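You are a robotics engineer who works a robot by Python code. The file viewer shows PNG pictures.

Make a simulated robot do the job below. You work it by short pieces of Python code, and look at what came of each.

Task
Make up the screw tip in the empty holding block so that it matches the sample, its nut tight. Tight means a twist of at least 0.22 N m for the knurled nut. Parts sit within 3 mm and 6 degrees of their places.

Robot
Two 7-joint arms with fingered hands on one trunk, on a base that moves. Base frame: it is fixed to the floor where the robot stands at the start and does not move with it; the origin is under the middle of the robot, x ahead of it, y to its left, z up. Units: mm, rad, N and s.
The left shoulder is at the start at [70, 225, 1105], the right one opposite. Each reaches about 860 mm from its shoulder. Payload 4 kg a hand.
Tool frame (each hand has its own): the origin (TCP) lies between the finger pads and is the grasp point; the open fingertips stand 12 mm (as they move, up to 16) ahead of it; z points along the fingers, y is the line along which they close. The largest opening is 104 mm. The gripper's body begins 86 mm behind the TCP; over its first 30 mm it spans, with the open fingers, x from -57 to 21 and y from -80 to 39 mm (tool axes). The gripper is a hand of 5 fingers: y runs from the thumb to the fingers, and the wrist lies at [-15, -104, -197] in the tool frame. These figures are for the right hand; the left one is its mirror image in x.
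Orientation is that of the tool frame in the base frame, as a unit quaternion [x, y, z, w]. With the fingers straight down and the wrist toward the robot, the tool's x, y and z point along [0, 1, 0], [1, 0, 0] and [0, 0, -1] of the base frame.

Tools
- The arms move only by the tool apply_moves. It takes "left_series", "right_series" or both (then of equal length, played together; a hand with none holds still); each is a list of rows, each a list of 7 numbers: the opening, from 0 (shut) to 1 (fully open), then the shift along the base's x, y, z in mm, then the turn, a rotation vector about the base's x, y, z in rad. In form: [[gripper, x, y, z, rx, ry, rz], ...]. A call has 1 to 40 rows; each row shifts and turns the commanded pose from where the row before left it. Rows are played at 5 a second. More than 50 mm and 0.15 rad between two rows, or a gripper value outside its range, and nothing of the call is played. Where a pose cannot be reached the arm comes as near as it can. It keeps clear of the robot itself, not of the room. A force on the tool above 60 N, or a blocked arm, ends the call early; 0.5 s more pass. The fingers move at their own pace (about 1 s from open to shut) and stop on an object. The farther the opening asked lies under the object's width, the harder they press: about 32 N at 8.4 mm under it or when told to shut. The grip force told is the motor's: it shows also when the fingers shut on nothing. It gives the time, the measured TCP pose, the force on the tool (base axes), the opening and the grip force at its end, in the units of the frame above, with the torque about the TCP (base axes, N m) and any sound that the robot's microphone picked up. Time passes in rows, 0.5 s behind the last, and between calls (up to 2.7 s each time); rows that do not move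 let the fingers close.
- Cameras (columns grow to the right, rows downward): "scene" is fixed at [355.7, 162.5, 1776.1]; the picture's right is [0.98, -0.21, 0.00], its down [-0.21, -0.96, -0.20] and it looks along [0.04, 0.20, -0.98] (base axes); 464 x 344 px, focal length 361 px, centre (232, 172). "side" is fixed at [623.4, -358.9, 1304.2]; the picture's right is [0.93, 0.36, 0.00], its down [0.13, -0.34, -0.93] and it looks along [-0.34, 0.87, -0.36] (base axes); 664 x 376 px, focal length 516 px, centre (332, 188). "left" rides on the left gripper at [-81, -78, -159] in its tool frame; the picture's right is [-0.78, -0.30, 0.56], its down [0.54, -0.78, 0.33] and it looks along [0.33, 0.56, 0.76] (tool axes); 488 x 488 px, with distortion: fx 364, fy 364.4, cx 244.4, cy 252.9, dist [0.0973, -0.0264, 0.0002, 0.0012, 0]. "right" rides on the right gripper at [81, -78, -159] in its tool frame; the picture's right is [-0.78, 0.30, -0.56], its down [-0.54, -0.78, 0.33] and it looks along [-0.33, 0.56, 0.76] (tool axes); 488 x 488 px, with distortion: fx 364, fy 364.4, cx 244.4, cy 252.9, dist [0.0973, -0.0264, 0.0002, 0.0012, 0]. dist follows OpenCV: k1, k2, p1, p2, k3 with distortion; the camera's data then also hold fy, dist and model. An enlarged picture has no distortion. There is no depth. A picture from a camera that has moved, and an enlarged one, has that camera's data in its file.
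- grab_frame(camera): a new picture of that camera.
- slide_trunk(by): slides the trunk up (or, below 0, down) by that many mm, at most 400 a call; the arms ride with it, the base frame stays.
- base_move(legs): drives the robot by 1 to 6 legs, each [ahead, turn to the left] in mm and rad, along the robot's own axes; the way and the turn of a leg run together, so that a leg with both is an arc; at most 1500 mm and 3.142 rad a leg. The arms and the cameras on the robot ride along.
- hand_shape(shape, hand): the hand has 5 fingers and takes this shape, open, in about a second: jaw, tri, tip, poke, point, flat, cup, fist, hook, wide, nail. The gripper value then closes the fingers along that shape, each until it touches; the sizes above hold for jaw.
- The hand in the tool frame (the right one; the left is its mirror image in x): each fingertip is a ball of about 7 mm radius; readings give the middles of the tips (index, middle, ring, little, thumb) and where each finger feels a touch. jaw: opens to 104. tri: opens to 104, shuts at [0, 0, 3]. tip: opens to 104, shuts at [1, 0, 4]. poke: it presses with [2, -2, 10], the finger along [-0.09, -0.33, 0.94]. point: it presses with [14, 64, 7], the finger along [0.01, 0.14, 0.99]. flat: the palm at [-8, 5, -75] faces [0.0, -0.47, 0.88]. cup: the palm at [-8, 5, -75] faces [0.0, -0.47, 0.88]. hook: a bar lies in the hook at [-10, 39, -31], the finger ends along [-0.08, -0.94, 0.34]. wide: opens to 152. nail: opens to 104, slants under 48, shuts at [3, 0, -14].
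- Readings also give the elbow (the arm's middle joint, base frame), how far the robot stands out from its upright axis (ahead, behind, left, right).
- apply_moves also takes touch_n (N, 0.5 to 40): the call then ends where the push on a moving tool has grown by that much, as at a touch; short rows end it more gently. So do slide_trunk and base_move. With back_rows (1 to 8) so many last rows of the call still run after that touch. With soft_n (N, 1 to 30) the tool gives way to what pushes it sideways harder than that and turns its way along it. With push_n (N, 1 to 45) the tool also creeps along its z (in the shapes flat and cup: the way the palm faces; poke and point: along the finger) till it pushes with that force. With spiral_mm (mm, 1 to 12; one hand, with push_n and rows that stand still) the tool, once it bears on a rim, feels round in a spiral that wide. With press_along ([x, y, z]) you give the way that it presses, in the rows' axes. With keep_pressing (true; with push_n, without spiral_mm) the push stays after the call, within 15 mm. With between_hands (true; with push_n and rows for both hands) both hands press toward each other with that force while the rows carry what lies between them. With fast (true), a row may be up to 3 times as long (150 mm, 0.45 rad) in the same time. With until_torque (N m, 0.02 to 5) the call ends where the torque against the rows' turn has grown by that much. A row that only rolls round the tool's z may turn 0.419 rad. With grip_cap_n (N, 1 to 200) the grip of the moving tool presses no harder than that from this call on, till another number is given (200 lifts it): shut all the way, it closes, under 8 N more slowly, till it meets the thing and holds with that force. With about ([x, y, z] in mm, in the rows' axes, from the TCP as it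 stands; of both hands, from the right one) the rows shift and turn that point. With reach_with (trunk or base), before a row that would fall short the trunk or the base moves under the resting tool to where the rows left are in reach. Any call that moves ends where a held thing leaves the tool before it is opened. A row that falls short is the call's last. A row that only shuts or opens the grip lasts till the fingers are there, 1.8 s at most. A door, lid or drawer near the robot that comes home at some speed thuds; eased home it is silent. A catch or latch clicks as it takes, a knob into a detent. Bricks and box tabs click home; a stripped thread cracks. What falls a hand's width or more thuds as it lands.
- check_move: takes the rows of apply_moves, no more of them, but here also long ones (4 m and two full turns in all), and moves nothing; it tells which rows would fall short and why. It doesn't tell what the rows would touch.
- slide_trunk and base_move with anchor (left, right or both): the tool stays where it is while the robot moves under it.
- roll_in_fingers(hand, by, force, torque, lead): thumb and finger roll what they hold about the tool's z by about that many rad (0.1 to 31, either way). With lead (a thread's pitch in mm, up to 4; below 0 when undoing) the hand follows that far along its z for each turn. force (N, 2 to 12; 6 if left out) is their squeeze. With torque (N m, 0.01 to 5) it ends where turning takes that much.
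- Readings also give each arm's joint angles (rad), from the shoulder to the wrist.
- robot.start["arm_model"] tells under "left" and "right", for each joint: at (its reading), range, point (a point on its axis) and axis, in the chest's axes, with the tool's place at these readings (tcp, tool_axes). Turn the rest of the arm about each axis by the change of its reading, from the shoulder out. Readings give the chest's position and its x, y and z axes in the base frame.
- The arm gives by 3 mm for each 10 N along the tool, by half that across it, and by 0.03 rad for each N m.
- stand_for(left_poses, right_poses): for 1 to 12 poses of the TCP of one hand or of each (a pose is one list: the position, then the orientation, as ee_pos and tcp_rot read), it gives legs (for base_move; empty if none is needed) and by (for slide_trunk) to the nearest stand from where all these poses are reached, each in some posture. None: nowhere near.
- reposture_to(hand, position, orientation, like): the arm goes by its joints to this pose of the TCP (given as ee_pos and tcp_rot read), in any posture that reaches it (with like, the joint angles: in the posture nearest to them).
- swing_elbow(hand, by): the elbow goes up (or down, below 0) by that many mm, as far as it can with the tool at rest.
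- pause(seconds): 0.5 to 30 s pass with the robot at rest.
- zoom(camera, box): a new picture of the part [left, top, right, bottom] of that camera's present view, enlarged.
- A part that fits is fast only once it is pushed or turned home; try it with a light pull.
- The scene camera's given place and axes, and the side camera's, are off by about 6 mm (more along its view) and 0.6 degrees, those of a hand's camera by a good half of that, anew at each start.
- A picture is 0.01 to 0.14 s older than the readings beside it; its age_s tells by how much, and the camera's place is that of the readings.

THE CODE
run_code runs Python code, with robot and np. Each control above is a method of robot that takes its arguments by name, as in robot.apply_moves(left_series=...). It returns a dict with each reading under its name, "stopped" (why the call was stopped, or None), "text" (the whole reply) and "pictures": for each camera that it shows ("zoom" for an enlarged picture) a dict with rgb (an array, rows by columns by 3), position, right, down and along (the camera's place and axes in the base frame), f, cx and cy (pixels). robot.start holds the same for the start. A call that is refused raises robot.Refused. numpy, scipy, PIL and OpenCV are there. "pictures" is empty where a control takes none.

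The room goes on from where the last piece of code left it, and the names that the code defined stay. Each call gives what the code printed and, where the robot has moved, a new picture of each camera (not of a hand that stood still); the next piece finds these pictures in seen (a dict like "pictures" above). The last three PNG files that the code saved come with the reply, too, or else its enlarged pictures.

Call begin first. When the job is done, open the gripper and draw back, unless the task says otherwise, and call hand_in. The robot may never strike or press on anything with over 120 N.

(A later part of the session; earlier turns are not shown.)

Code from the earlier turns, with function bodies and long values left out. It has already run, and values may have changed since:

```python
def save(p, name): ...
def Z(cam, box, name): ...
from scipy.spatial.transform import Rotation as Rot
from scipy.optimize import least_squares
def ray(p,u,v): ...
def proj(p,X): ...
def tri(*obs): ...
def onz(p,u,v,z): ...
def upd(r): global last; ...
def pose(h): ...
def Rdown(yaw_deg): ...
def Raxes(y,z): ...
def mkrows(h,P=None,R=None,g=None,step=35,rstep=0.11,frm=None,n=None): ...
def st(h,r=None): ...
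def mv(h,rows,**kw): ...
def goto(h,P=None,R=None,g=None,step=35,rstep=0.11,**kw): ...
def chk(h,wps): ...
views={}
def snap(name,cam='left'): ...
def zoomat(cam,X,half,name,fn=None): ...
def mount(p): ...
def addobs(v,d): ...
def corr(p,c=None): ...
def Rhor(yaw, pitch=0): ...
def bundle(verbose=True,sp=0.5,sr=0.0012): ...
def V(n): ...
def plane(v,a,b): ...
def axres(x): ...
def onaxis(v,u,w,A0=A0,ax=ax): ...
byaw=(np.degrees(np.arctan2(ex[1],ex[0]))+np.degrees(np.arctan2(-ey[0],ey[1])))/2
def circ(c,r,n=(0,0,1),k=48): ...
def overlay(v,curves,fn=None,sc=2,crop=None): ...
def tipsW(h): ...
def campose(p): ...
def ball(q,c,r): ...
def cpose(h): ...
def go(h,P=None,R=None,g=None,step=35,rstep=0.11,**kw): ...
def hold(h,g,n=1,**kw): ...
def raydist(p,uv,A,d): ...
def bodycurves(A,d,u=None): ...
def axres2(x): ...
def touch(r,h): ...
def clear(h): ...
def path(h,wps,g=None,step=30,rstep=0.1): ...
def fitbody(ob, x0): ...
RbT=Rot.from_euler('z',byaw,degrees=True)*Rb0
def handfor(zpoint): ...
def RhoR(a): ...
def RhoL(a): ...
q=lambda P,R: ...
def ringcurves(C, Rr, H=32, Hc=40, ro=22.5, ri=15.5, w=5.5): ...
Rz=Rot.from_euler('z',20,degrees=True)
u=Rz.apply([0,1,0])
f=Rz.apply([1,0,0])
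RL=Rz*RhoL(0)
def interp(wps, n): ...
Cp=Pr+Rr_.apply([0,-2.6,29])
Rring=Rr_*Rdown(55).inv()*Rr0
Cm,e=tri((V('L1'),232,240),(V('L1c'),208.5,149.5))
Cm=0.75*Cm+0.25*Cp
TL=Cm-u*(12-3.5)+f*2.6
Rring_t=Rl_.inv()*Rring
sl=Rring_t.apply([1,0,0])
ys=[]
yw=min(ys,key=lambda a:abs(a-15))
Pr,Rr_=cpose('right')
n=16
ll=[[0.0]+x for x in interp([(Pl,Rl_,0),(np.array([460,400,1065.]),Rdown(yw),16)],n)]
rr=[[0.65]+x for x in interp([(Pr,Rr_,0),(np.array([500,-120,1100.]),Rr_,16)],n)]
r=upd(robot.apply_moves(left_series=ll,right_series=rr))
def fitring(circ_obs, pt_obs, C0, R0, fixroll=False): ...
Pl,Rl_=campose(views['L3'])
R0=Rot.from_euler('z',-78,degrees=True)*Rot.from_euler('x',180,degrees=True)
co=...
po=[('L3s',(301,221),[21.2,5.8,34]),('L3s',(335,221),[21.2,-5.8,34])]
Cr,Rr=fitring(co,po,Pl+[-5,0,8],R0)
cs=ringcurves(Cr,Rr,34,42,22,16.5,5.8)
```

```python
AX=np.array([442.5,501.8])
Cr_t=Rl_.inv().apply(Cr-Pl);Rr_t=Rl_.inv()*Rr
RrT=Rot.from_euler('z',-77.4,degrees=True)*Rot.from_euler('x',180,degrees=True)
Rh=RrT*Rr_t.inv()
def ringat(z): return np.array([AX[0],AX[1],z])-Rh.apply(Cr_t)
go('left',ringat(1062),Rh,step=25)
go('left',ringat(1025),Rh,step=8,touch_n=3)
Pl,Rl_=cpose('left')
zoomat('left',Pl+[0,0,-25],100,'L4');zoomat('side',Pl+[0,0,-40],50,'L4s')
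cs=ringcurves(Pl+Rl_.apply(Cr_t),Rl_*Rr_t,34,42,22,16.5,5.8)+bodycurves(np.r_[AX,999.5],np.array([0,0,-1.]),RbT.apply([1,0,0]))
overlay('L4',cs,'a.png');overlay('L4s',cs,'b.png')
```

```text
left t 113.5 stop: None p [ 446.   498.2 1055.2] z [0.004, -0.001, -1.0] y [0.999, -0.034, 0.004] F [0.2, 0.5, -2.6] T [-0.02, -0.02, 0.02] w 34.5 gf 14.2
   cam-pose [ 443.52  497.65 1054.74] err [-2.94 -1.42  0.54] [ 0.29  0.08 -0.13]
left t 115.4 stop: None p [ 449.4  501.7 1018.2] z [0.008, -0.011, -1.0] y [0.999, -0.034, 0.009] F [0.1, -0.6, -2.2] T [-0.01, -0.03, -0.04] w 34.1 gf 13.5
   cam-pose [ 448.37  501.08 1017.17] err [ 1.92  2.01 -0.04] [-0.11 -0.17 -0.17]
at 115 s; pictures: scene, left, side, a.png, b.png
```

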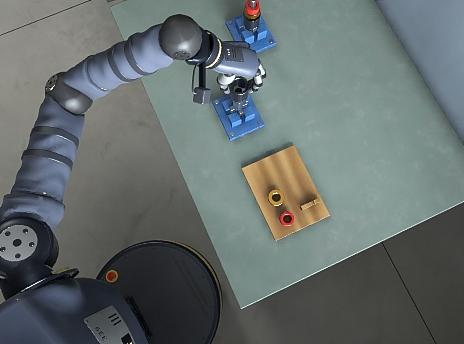

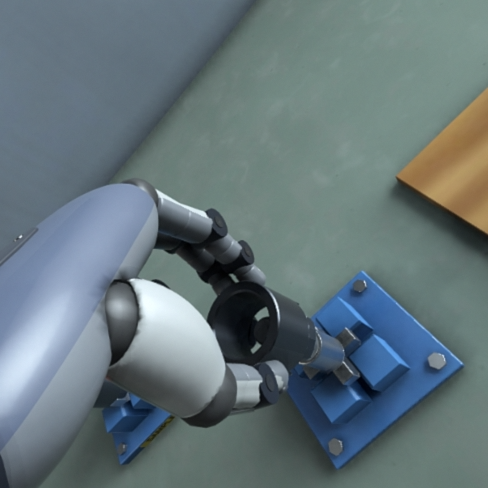

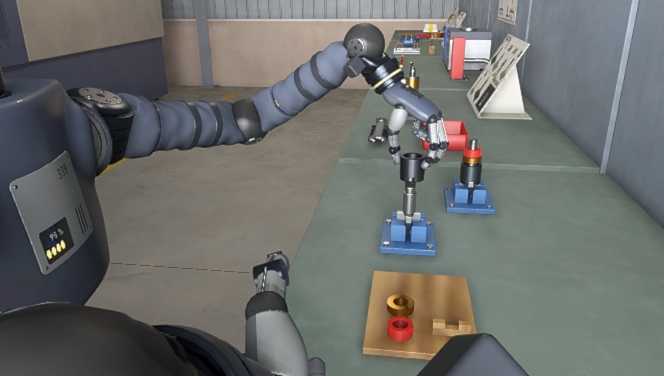

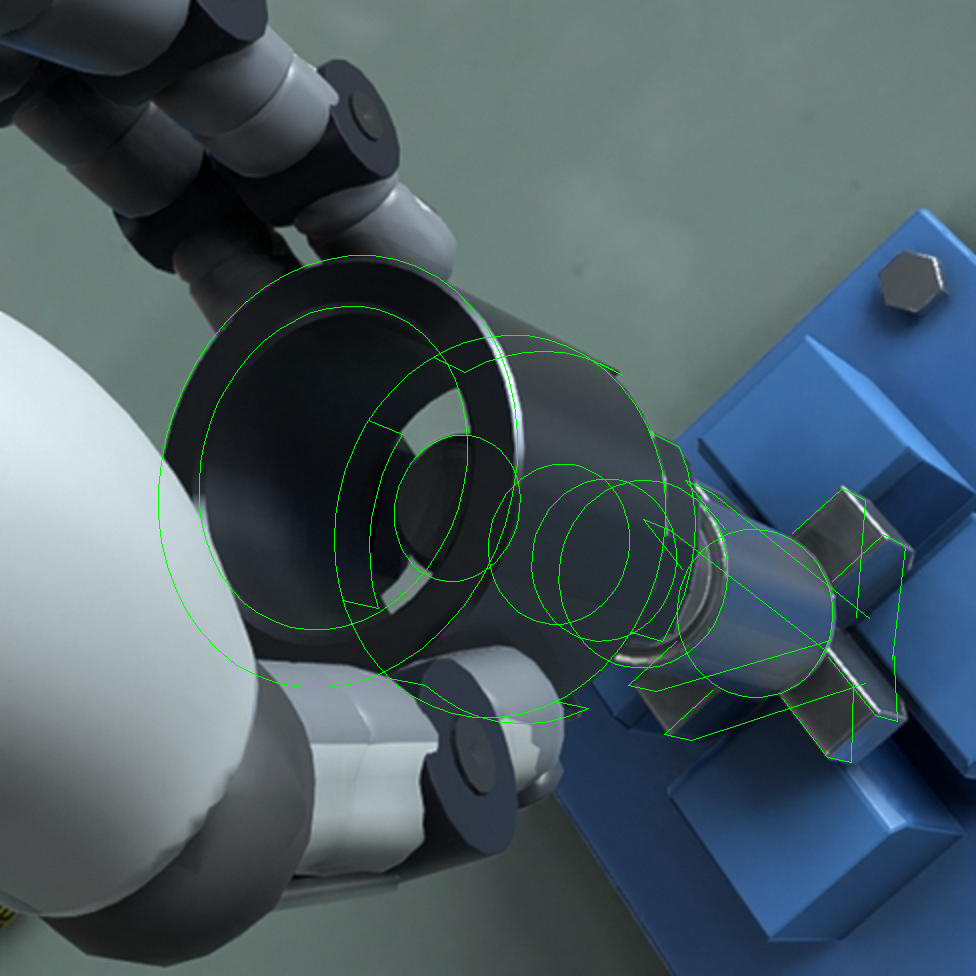

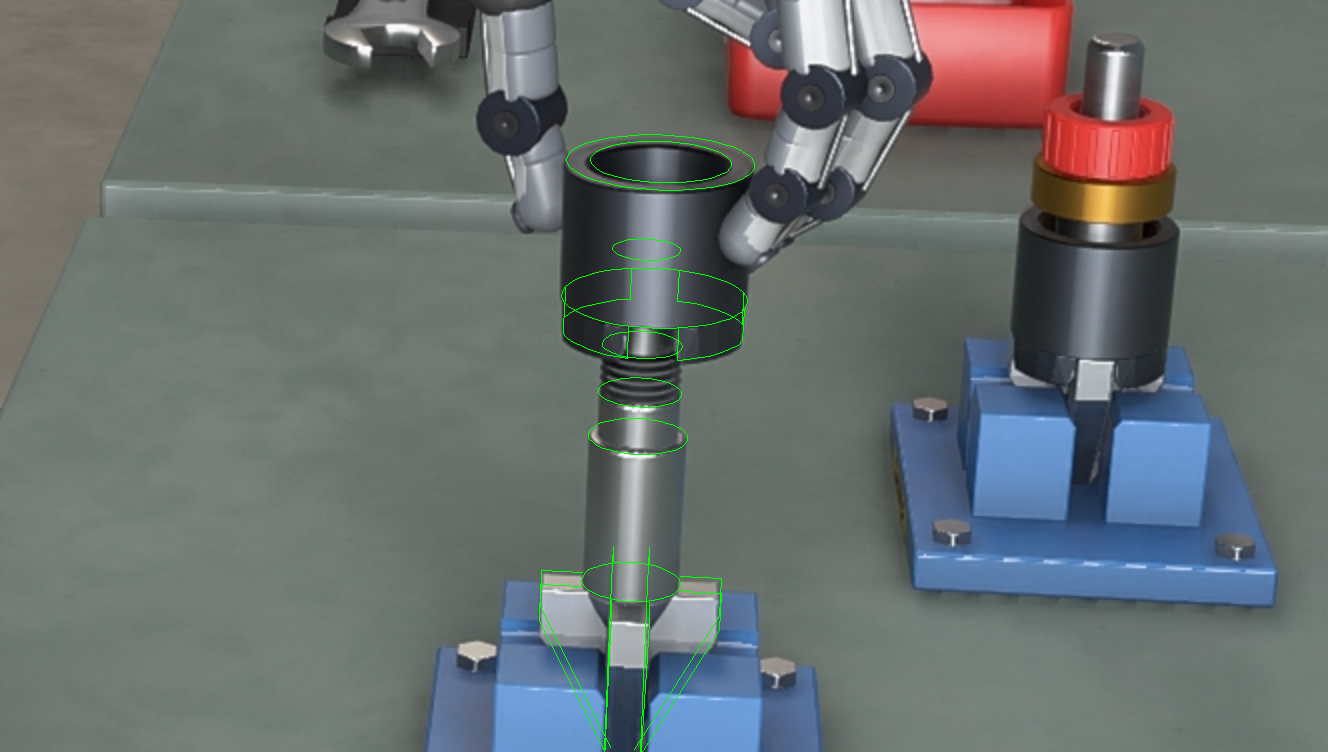

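```python
go('left',ringat(1005),None,step=6,touch_n=3)
go('left',ringat(978),None,step=6,touch_n=3)
go('left',ringat(964),None,step=5,touch_n=3)
Pl,Rl_=cpose('left')
zoomat('left',Pl+[0,0,-25],100,'L5');zoomat('side',Pl+[0,0,-15],40,'L5s')
cs=ringcurves(Pl+Rl_.apply(Cr_t),Rl_*Rr_t,34,42,22,16.5,5.8)+bodycurves(np.r_[AX,999.5],np.array([0,0,-1.]),RbT.apply([1,0,0]))[-9:]
overlay('L5',cs,'a.png');overlay('L5s',[],'b.png')
```

```text
left t 116.7 stop: None p [448.1 497.8 998.4] z [0.007, -0.01, -1.0] y [0.999, -0.034, 0.007] F [0.0, -0.2, -1.9] T [-0.01, -0.02, 0.0] w 34.1 gf 14.1
   cam-pose [447.24 498.17 996.94] err [ 0.78 -0.91 -0.26] None
left t 118.1 stop: None p [448.2 500.  971. ] z [0.008, -0.011, -1.0] y [0.999, -0.034, 0.009] F [0.0, 0.2, -3.1] T [-0.01, 0.01, -0.01] w 34.1 gf 13.9
   cam-pose [446.1  500.28 969.87] err [-0.36  1.2  -0.34] None
left t 119.1 stop: None p [448.6 498.1 957.5] z [0.008, -0.011, -1.0] y [0.999, -0.034, 0.009] F [-0.6, 1.0, -2.1] T [0.01, -0.01, 0.03] w 34.1 gf 13.8
   cam-pose [446.65 498.82 956.47] err [ 0.19 -0.26  0.27] None
at 119 s; pictures: scene, left, side, a.png, b.png
```

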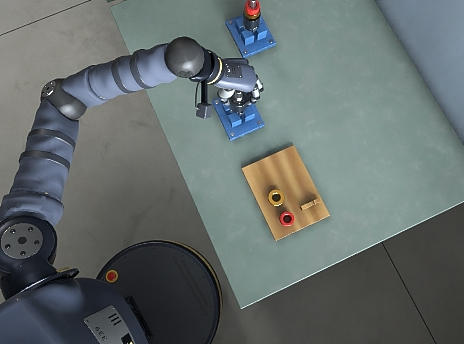

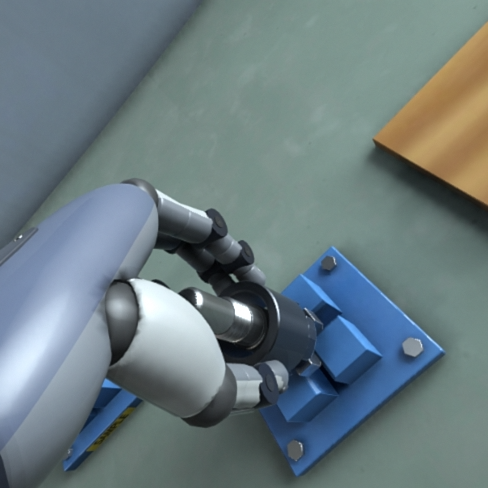

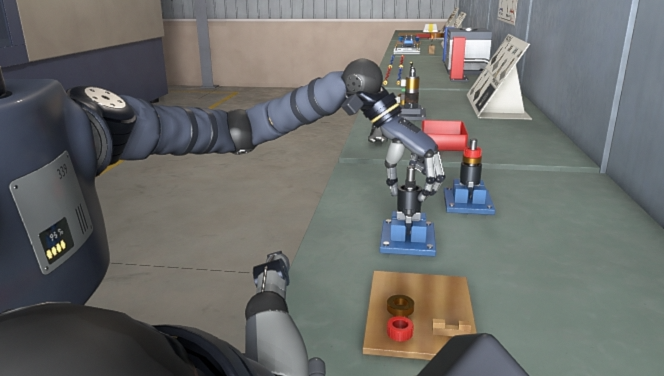

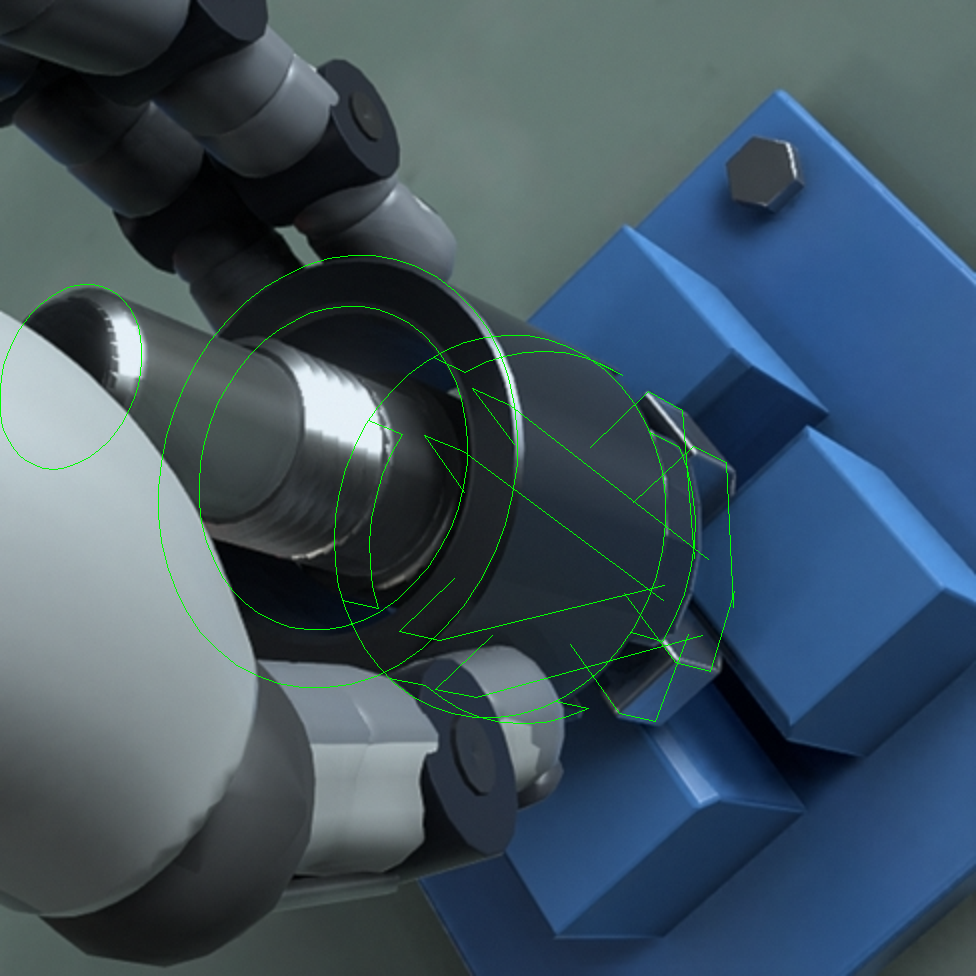

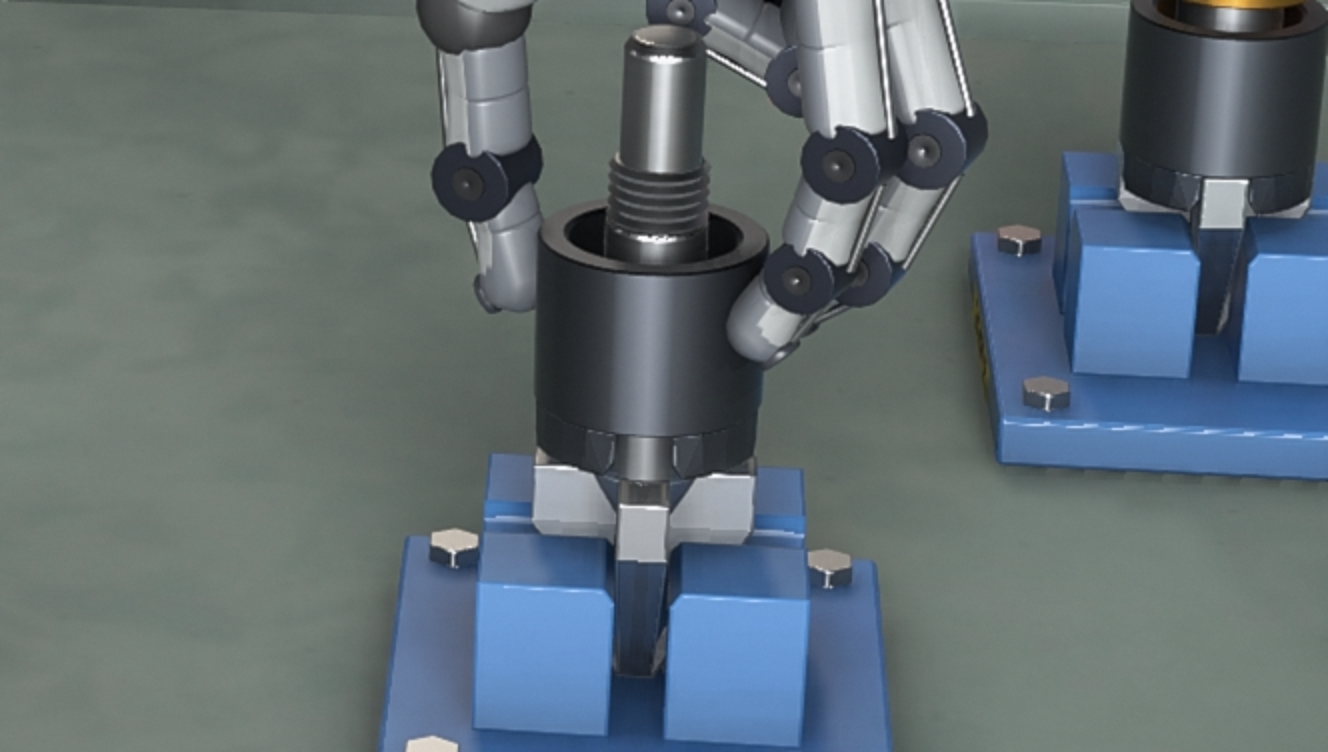

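```python
r=mv('left',[[0,0,0,-2,0,0,0]]*9,touch_n=4);touch(r,'left')
Pl,Rl_=cpose('left');print('ring top',Pl+Rl_.apply(Cr_t))
zoomat('side',[470,580,950],55,'L6s','b.png')
```

```text
left t 121.6 stop: stopped in row 9 (left hand): the force on the tool changed by as much as was asked; the commanded pose now lies on the row's line, as far along as the tool got p [446.1 499.9 943.7] z [0.007, -0.01, -1.0] y [0.999, -0.034, 0.007] F [0.5, 1.4, -2.2] T [-0.05, -0.03, 0.01] w 33.1 gf 14.3
    left_fingertips: [[-9.5, 19.5, 3.7], [8.1, 21.1, 3.9], [25.0, -4.0, -65.9], [36.7, -4.3, -70.0], [-1.5, -31.2, 3.2]]
    left_touch: [[-7.0, 15.8, 4.0], [6.5, 16.8, 4.0], -, -, [-1.1, -26.6, 2.9]]
ring top [442.39 501.33 950.88]
at 122 s; pictures: scene, left, side, b.png
```

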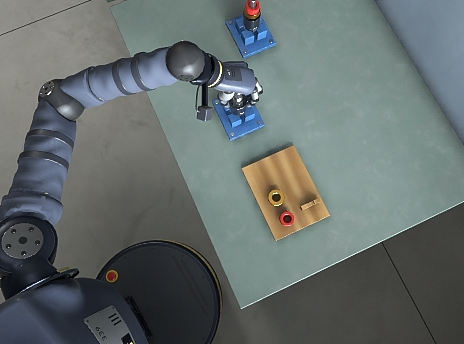

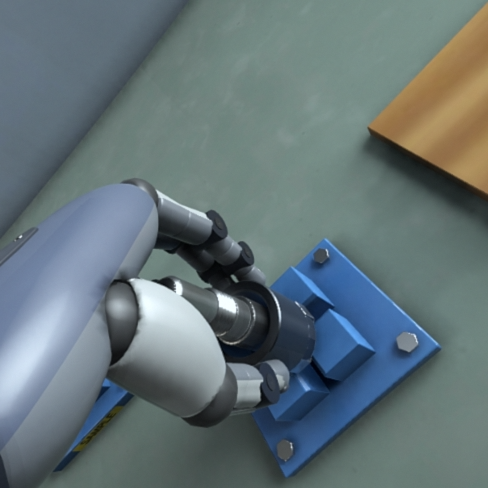

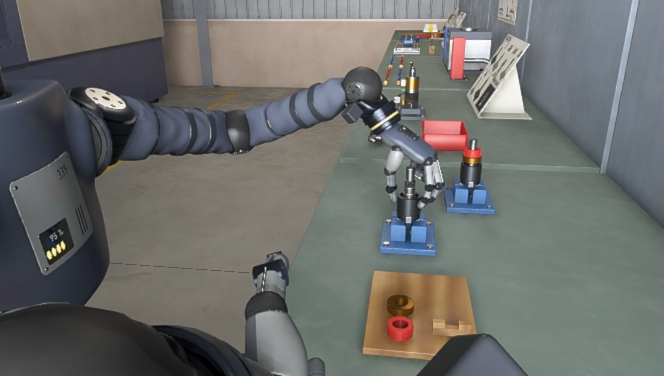

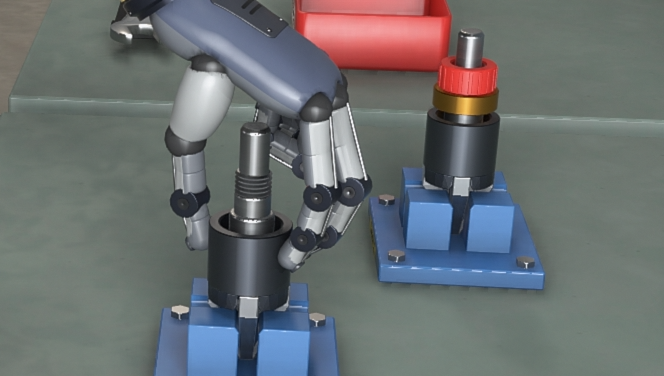

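```python
hold('left',0.45);hold('left',0.62)
r=mv('left',[[0.62,0,0,10,0,0,0]]*9,touch_n=4);touch(r,'left')
zoomat('left',[442,502,955],100,'M1');zoomat('side',[470,580,950],55,'M1s','b.png');zoomat('scene',[443,502,940],35,'M1c')
cs=ringcurves(np.r_[AX,951],RrT,34,42,22,16.5,5.8)+bodycurves(np.r_[AX,999.5],np.array([0,0,-1.]))
overlay('M1',cs,'a.png');overlay('M1s',cs,'c.png')
```

```text
left t 122.9 stop: None p [446.1 498.5 943.1] z [0.007, -0.01, -1.0] y [0.999, -0.034, 0.007] F [0.4, -0.3, 0.4] T [0.01, 0.05, 0.04] w 47.2 gf 0.0
left t 123.6 stop: None p [446.4 498.5 943.2] z [0.007, -0.01, -1.0] y [0.999, -0.034, 0.007] F [-0.2, 0.0, 0.9] T [0.04, -0.02, -0.03] w 64.8 gf 0.0
left t 127.7 stop: None p [ 447.7  498.8 1034.2] z [0.007, -0.01, -1.0] y [0.999, -0.034, 0.007] F [-0.4, -0.4, 0.5] T [0.01, -0.02, 0.01] w 64.8 gf 0.1
    left_fingertips: [[-8.1, 38.7, 4.2], [9.6, 39.0, 4.2], [24.5, -6.7, -55.5], [36.0, -8.0, -61.5], [0.5, -40.2, 3.0]]
at 128 s; pictures: scene, left, side, b.png, a.png, c.png
```

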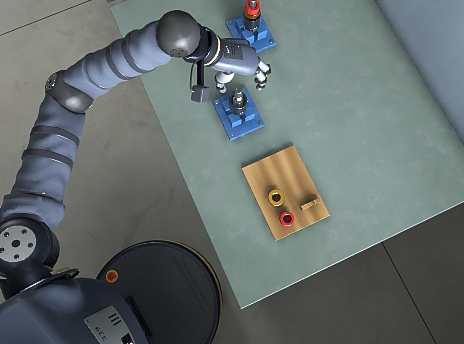

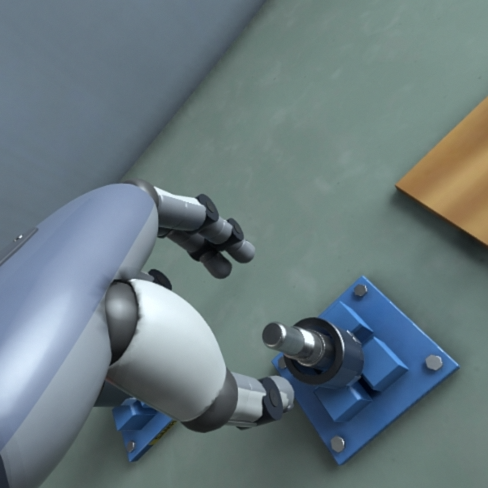

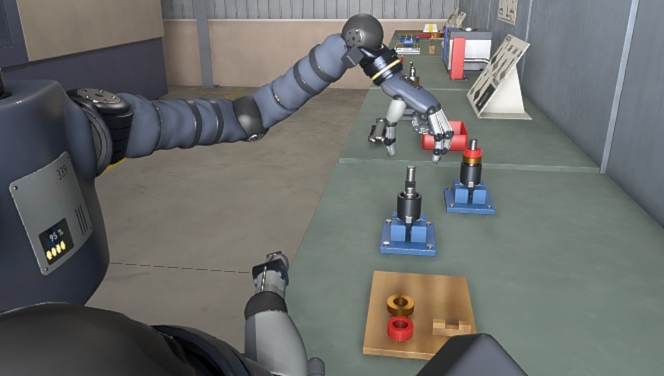

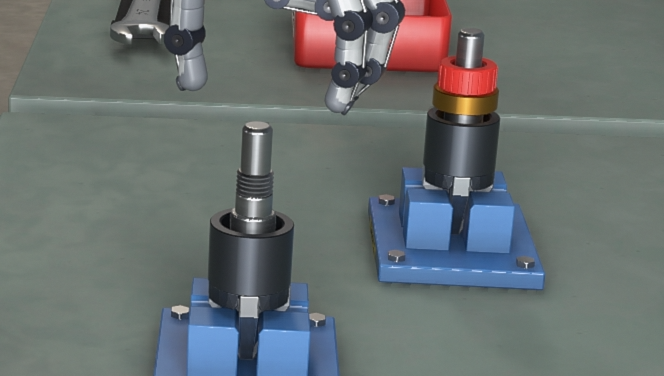

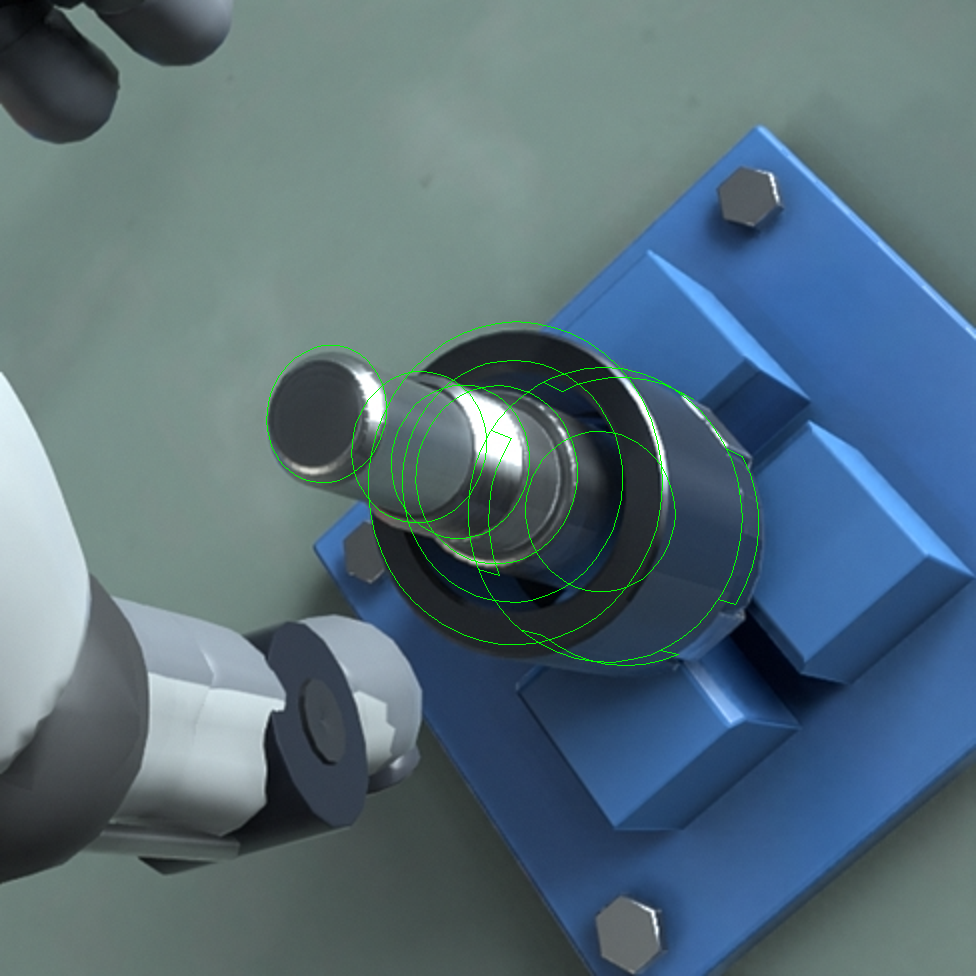

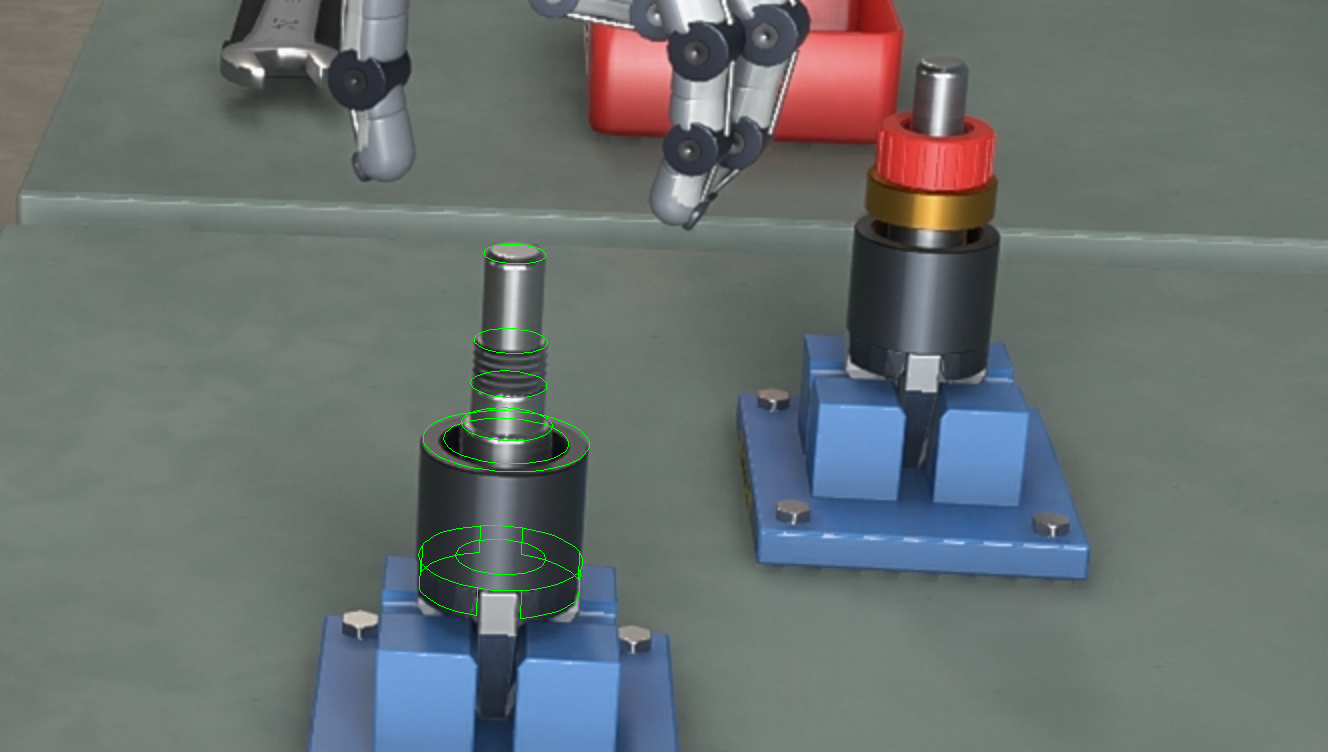

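```python
G=np.array([488.4,260.4,882.0])
RG=Rdown(10)
T=G+RG.apply([0,3.0,0]);T[2]=882
go('left',[470,380,1040],RG,g=0.58)
go('left',T+[0,0,45],RG)
go('left',T+[0,0,14],RG,step=8)
zoomat('left',G,90,'N1');overlay('N1',[circ(G,19.7),circ(G,10.3),circ(G-[0,0,12],19.7)],'a.png')
r=go('left',T+[0,0,-6],None,step=2.5,touch_n=3);touch(r,'left')
zoomat('side',G,30,'N1s','b.png')
```

```text
left t 129.1 stop: None p [ 472.3  381.4 1040.7] z [-0.006, -0.0, -1.0] y [0.985, 0.173, -0.006] F [0.4, 0.4, 0.5] T [-0.01, 0.02, 0.0] w 61.0 gf 0.0
   cam-pose [ 471.09  382.11 1038.75] err [ 1.09  2.11 -1.25] [0.04 0.29 0.03]
left t 130.7 stop: None p [489.7 259.3 928.7] z [0.002, -0.001, -1.0] y [0.985, 0.175, 0.001] F [-0.6, -0.3, 0.1] T [0.02, 0.03, 0.02] w 61.0 gf 0.1
   cam-pose [488.88 260.21 927.12] err [-2.48 -0.71  0.12] [-0.07 -0.21  0.03]
left t 132.0 stop: None p [493.9 259.3 897.5] z [0.002, -0.001, -1.0] y [0.985, 0.175, 0.001] F [0.0, -0.2, -0.4] T [-0.02, -0.02, -0.04] w 61.0 gf 0.1
   cam-pose [493.27 260.6  896.17] err [ 1.91 -0.32  0.17] [-0.1  -0.13  0.02]
left t 134.4 stop: stopped in row 9 (left hand): the force on the tool changed by as much as was asked; the commanded pose now lies on the row's line, as far along as the tool got p [493.8 260.5 882.6] z [0.002, -0.001, -1.0] y [0.985, 0.175, 0.001] F [0.0, 0.0, 0.0] T [-0.01, 0.01, 0.03] w 60.0 gf 0.0
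   cam-pose [491.8  260.84 881.1 ] err [ 0.45 -0.09  5.1 ] None
    left_fingertips: [[-8.5, 36.7, 3.1], [9.0, 36.7, 4.0], [25.0, -6.5, -55.0], [37.1, -10.1, -62.4], [0.5, -38.0, 3.9]]
    left_touch: [-, [13.1, 36.7, 12.4], -, -, -]
at 134 s; pictures: scene, left, side, a.png, b.png
```

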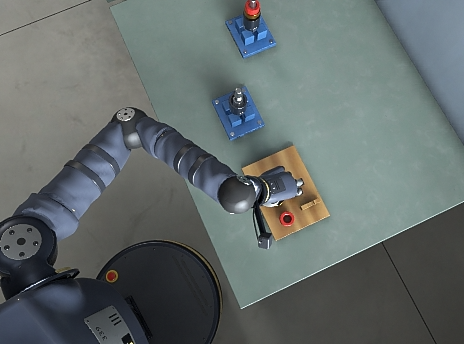

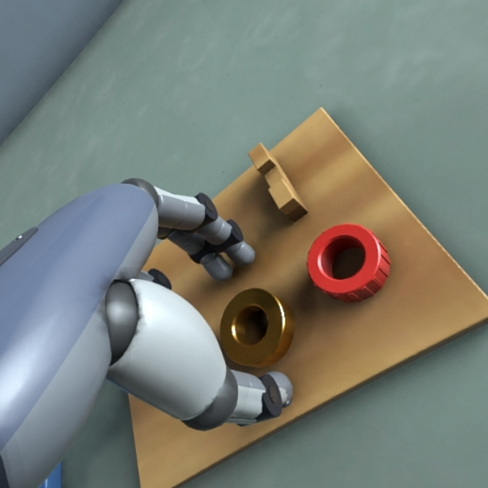

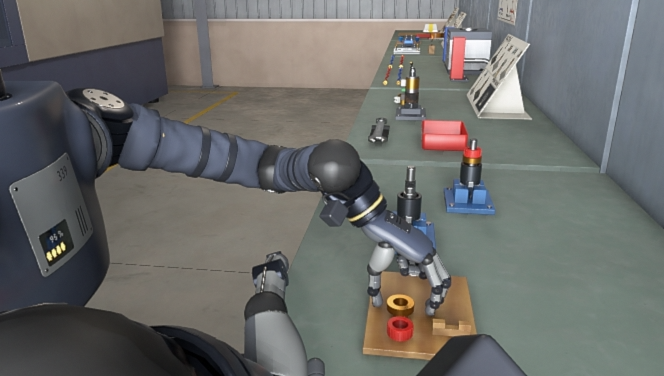

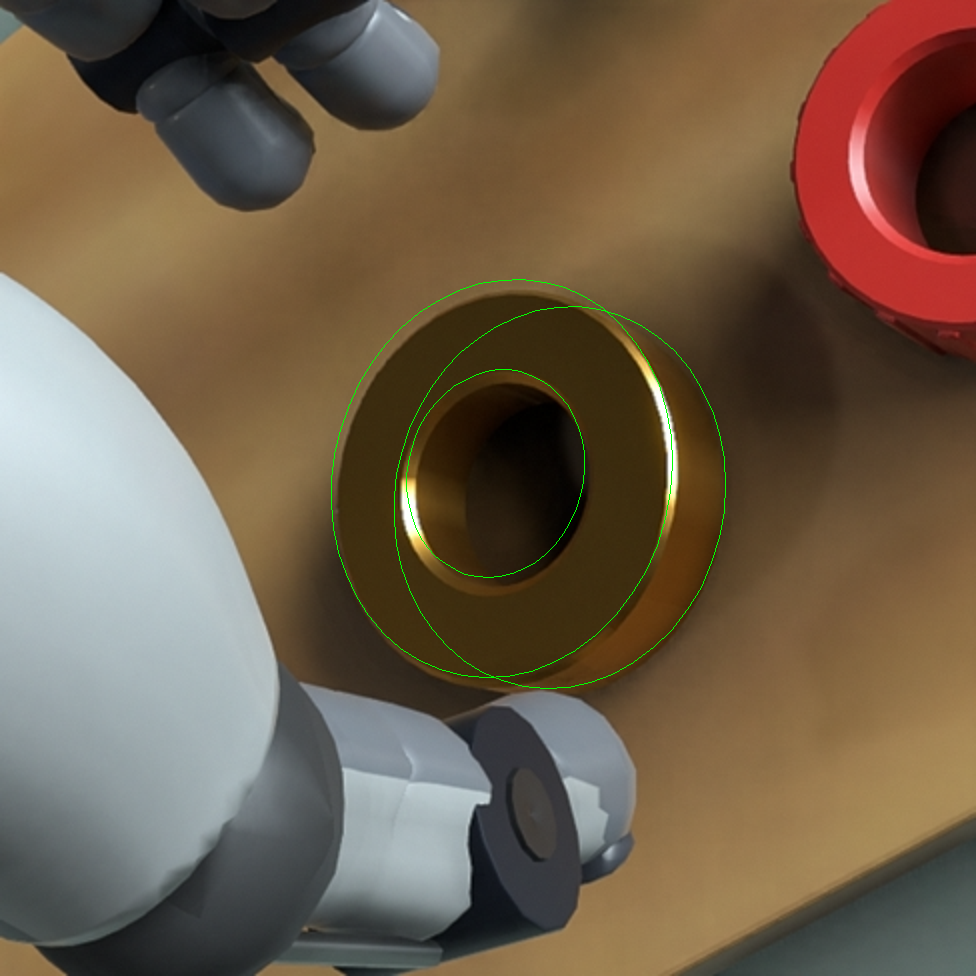

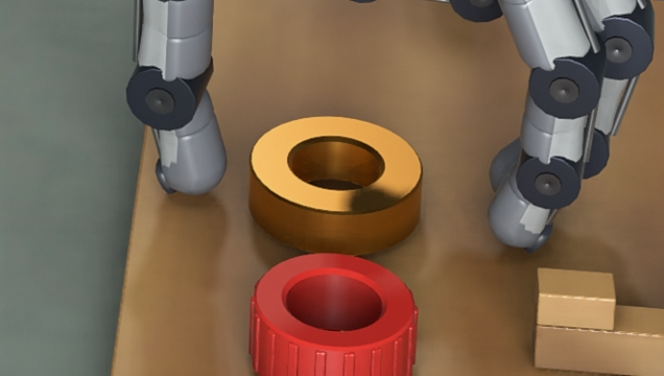

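```python
mv('left',[[0.58,-1.0,0,0.3,0,0,0]])
hold('left',0.45)
r=hold('left',0.0,3,grip_cap_n=10);touch(r,'left')
r=mv('left',[[0,0,0,3,0,0,0]]*2+[[0,0,0,0,0,0,0]]*3); touch(r,'left')
Pl,Rl_=cpose('left')
zoomat('left',Pl,80,'N2','a.png');zoomat('side',Pl,30,'N2s','b.png')
r=upd(robot.pause(seconds=3)); touch(r,'left')
zoomat('left',Pl,80,'N3','c.png')
```

```text
left t 134.7 stop: None p [493.2 259.6 882.4] z [0.002, -0.001, -1.0] y [0.985, 0.175, 0.001] F [1.4, -0.5, 0.2] T [0.03, -0.02, 0.02] w 60.5 gf 0.0
left t 135.4 stop: None p [493.2 259.7 882.5] z [0.002, -0.001, -1.0] y [0.985, 0.175, 0.001] F [-0.2, 0.5, 0.6] T [-0.02, 0.01, -0.01] w 49.5 gf 14.4
left t 136.3 stop: None p [493.4 259.8 882.7] z [0.002, -0.001, -1.0] y [0.985, 0.175, 0.001] F [1.5, 0.1, 1.3] T [0.03, -0.02, 0.01] w 33.7 gf 10.0
    left_mean force: [-0.03, -0.11, 0.47]
    left_fingertips: [[-8.4, 24.2, 3.9], [8.4, 24.8, 3.3], [25.4, -5.8, -62.3], [35.9, -6.8, -69.0], [-0.8, -24.3, 3.5]]
    left_touch: [[-6.0, 19.7, 4.2], [6.8, 20.5, 3.1], -, -, [0.0, -18.7, 3.4]]
left t 137.4 stop: None p [493.2 260.1 887.4] z [0.002, -0.001, -1.0] y [0.985, 0.175, 0.001] F [0.0, -0.3, -1.0] T [0.01, 0.01, 0.0] w 34.6 gf 10.5
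    left_mean force: [-0.21, 0.0, -0.84]
    left_fingertips: [[-8.4, 24.2, 3.9], [8.4, 24.8, 3.3], [24.9, -5.1, -65.3], [36.8, -5.9, -70.2], [-1.0, -23.9, 2.2]]
    left_touch: [[-6.1, 18.5, 3.7], [6.8, 20.3, 4.6], -, -, [0.0, -18.3, 3.3]]
    left_mean force: [-0.02, 0.08, -1.02]
    left_fingertips: [[-8.4, 24.2, 3.9], [8.4, 24.8, 3.3], [24.9, -4.1, -65.9], [36.8, -5.9, -70.2], [-1.0, -23.9, 2.2]]
    left_touch: [[-5.9, 19.8, 3.8], [7.0, 20.1, 3.9], -, -, [0.1, -18.4, 3.2]]
at 140 s; pictures: scene, left, side, a.png, b.png, c.png
```

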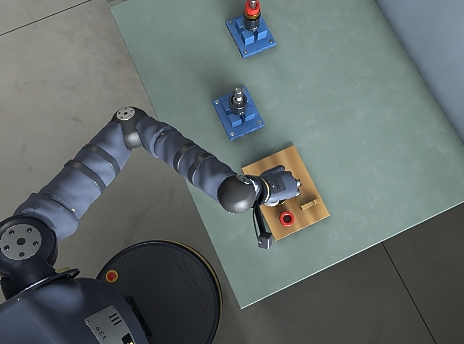

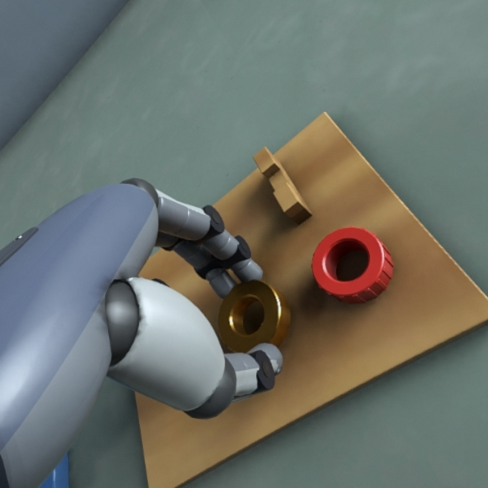

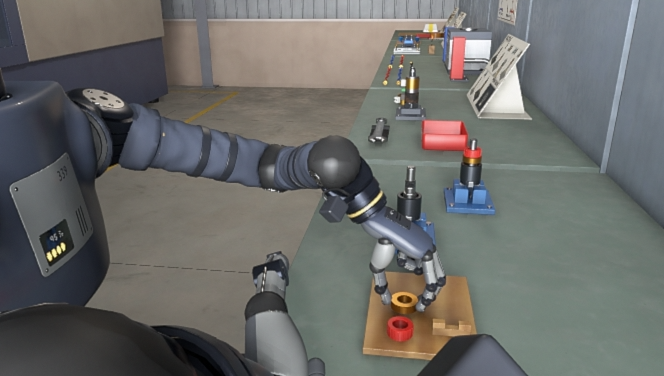

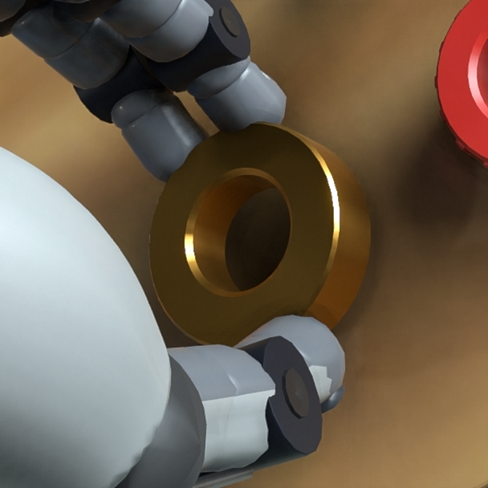

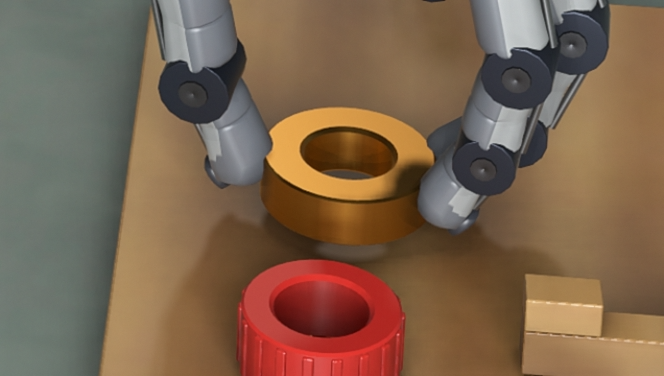

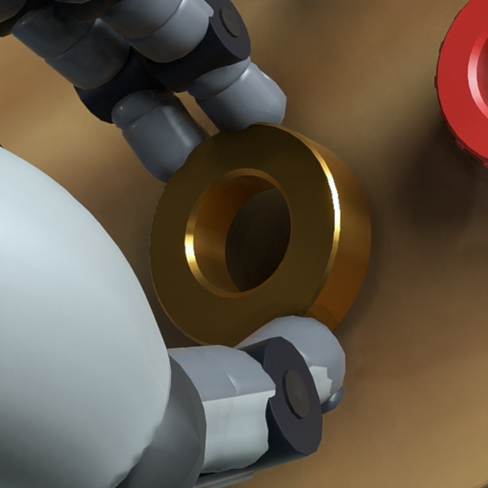

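```python
mv('left',[[0,0,0,15,0,0,0]]*3)
go('left',[480,320,1010],Rhor(-75,30),step=25,rstep=0.1)
Pl,Rl_=cpose('left')
zoomat('side',Pl,26,'N4s','a.png');zoomat('left',Pl,80,'N4','b.png');zoomat('side',[524,722,962],18,'tmp','c.png')
```

```text
left t 141.4 stop: None p [491.8 259.1 933.5] z [0.002, -0.001, -1.0] y [0.985, 0.175, 0.001] F [0.6, -0.6, -0.8] T [0.03, 0.0, 0.02] w 34.4 gf 10.7
left t 144.1 stop: None p [ 482.   323.  1012.1] z [0.219, -0.833, -0.508] y [0.967, 0.255, -0.0] F [-0.9, 0.6, -1.1] T [0.02, 0.0, 0.03] w 33.4 gf 10.1
   cam-pose [ 480.82  322.04 1010.97] err [0.82 2.04 0.97] [ 0.31  0.05 -0.21]
at 144 s; pictures: scene, left, side, a.png, b.png, c.png
```

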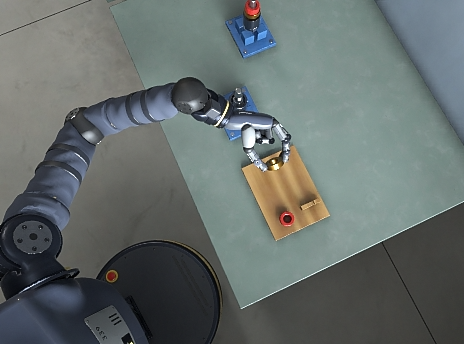

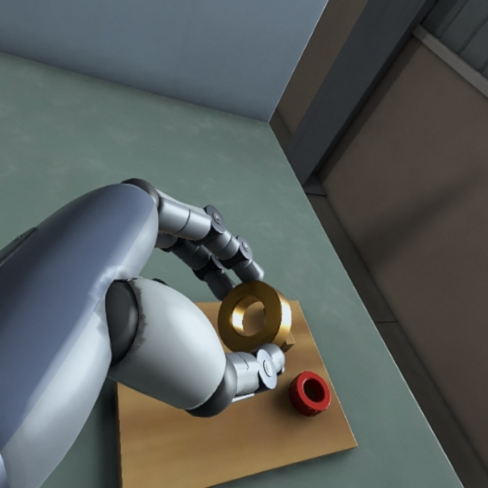

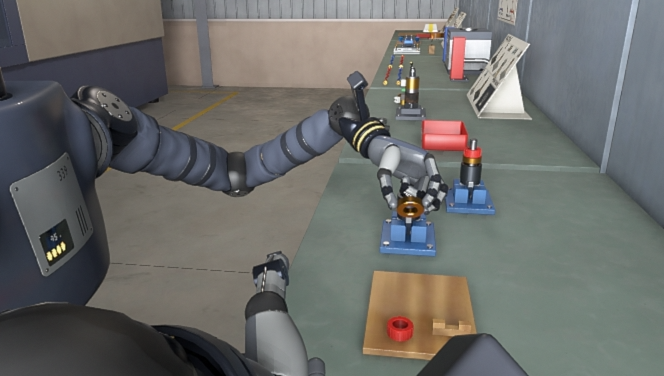

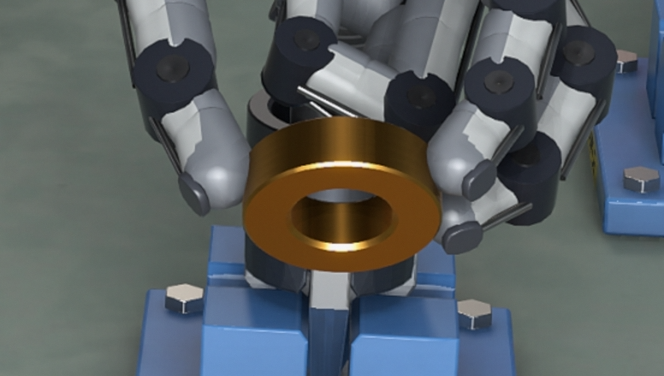

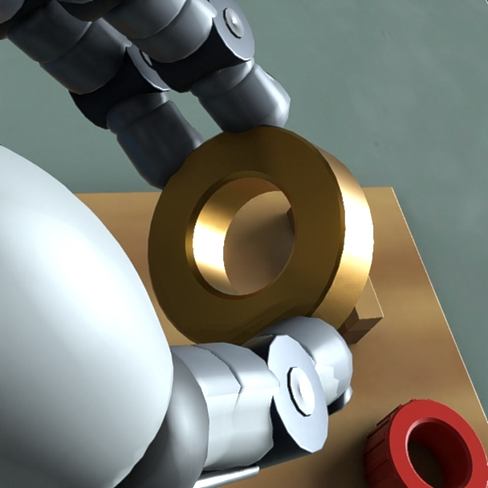

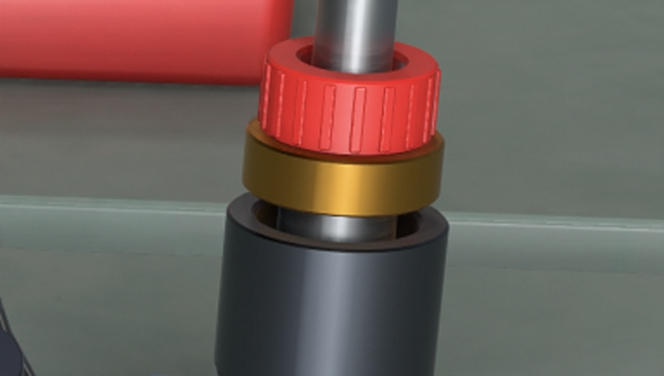

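```python
RG=Rdown(5)
rows=path('left',[([470,380,1060],RG),([441,501.6,1045],RG,25),([441,501.6,1028],RG,8)])
mv('left',rows);upd(robot.pause(seconds=0.5))
Pl,Rl_=cpose('left');print(Pl)
zoomat('left',Pl+[0,0,-15],80,'N5','a.png');zoomat('side',Pl+[0,0,-20],30,'N5s','b.png')
```

```text
left t 148.5 stop: None p [ 440.8  501.5 1027.2] z [-0.003, -0.0, -1.0] y [0.996, 0.089, -0.003] F [-0.2, 0.7, -0.5] T [-0.02, 0.0, -0.01] w 33.4 gf 9.9
[ 440.15  502.28 1026.45]
at 149 s; pictures: scene, left, side, a.png, b.png
```

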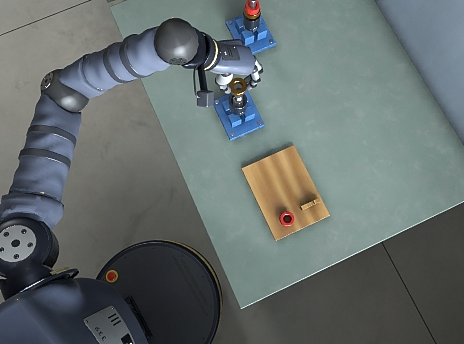

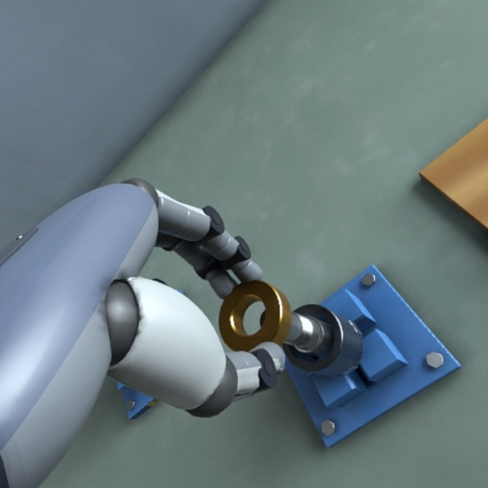

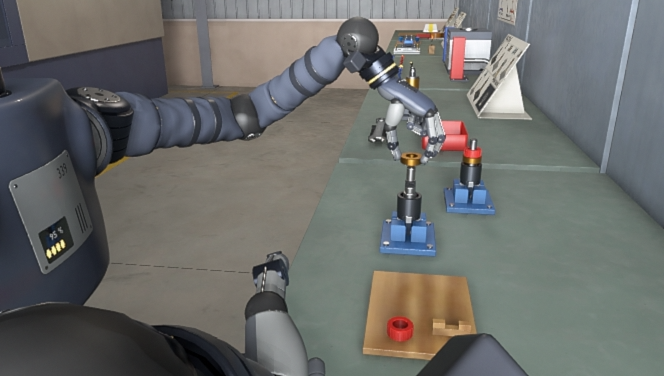

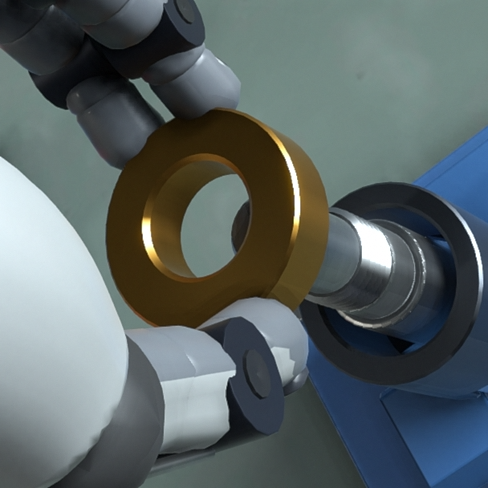

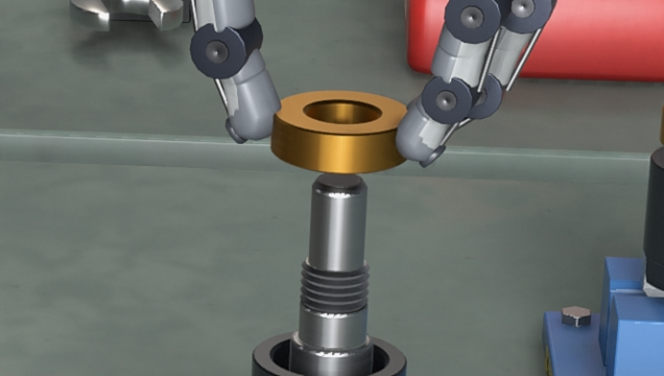

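```python
Rdn=Rot.from_euler('x',180,degrees=True)
co=[('N5',uv,0,11.3) for uv in[(203,154),(252,215),(195,284),(141,230),(160,177),(240,172),(230,265),(155,270)]]
co+=[('N5',uv,11,10.3) for uv in[(181,235),(190,200),(215,177),(190,270)]]
co+=[('N5',uv,1,19.5) for uv in[(215,108),(301,205),(106,235),(130,160),(275,130)]]+[('N5',(329,215),11,19.5)]
co+=[('N5s',uv,0,11.3) for uv in[(304,111),(382,113),(343,99),(343,124)]]+[('N5s',(340,173),11.3,19.5),('N5s',(272,150),11,19.5),('N5s',(343,90),0.3,19)]
Cg,Rg=fitring(co,[],Pl+[1.4,0,0],Rdn);print(Cg,Rg.apply([0,0,1]),Rl_.inv().apply(Cg-Pl))
def goldcurves(C,R,ro=19.5,H=12):
    z=R.apply([0,0,1]);return [circ(C,11.3,z),circ(C+z,ro,z),circ(C+(H-1)*z,ro,z),circ(C+(H-1)*z,10.3,z)]
cs=goldcurves(Cg,Rg)+bodycurves(np.r_[AX,999.5],np.array([0,0,-1.]))
overlay('N5',cs,'a.png');overlay('N5s',cs,'b.png')
```

```text
[-0.13 -0.38  0.23  0.25 -0.06 -0.31 -0.2   0.58 -0.27  0.01  0.14  0.04  0.37  0.01  0.3   0.11  0.78  0.49 -0.35 -0.27 -0.33 -0.03  0.29  0.42
  0.04  0.07  0.02 -0.  ]
[ 441.99  504.23 1024.17] [ 0.01  0.04 -1.  ] [1.78 2.01 2.27]
at 149 s; pictures: a.png, b.png
```

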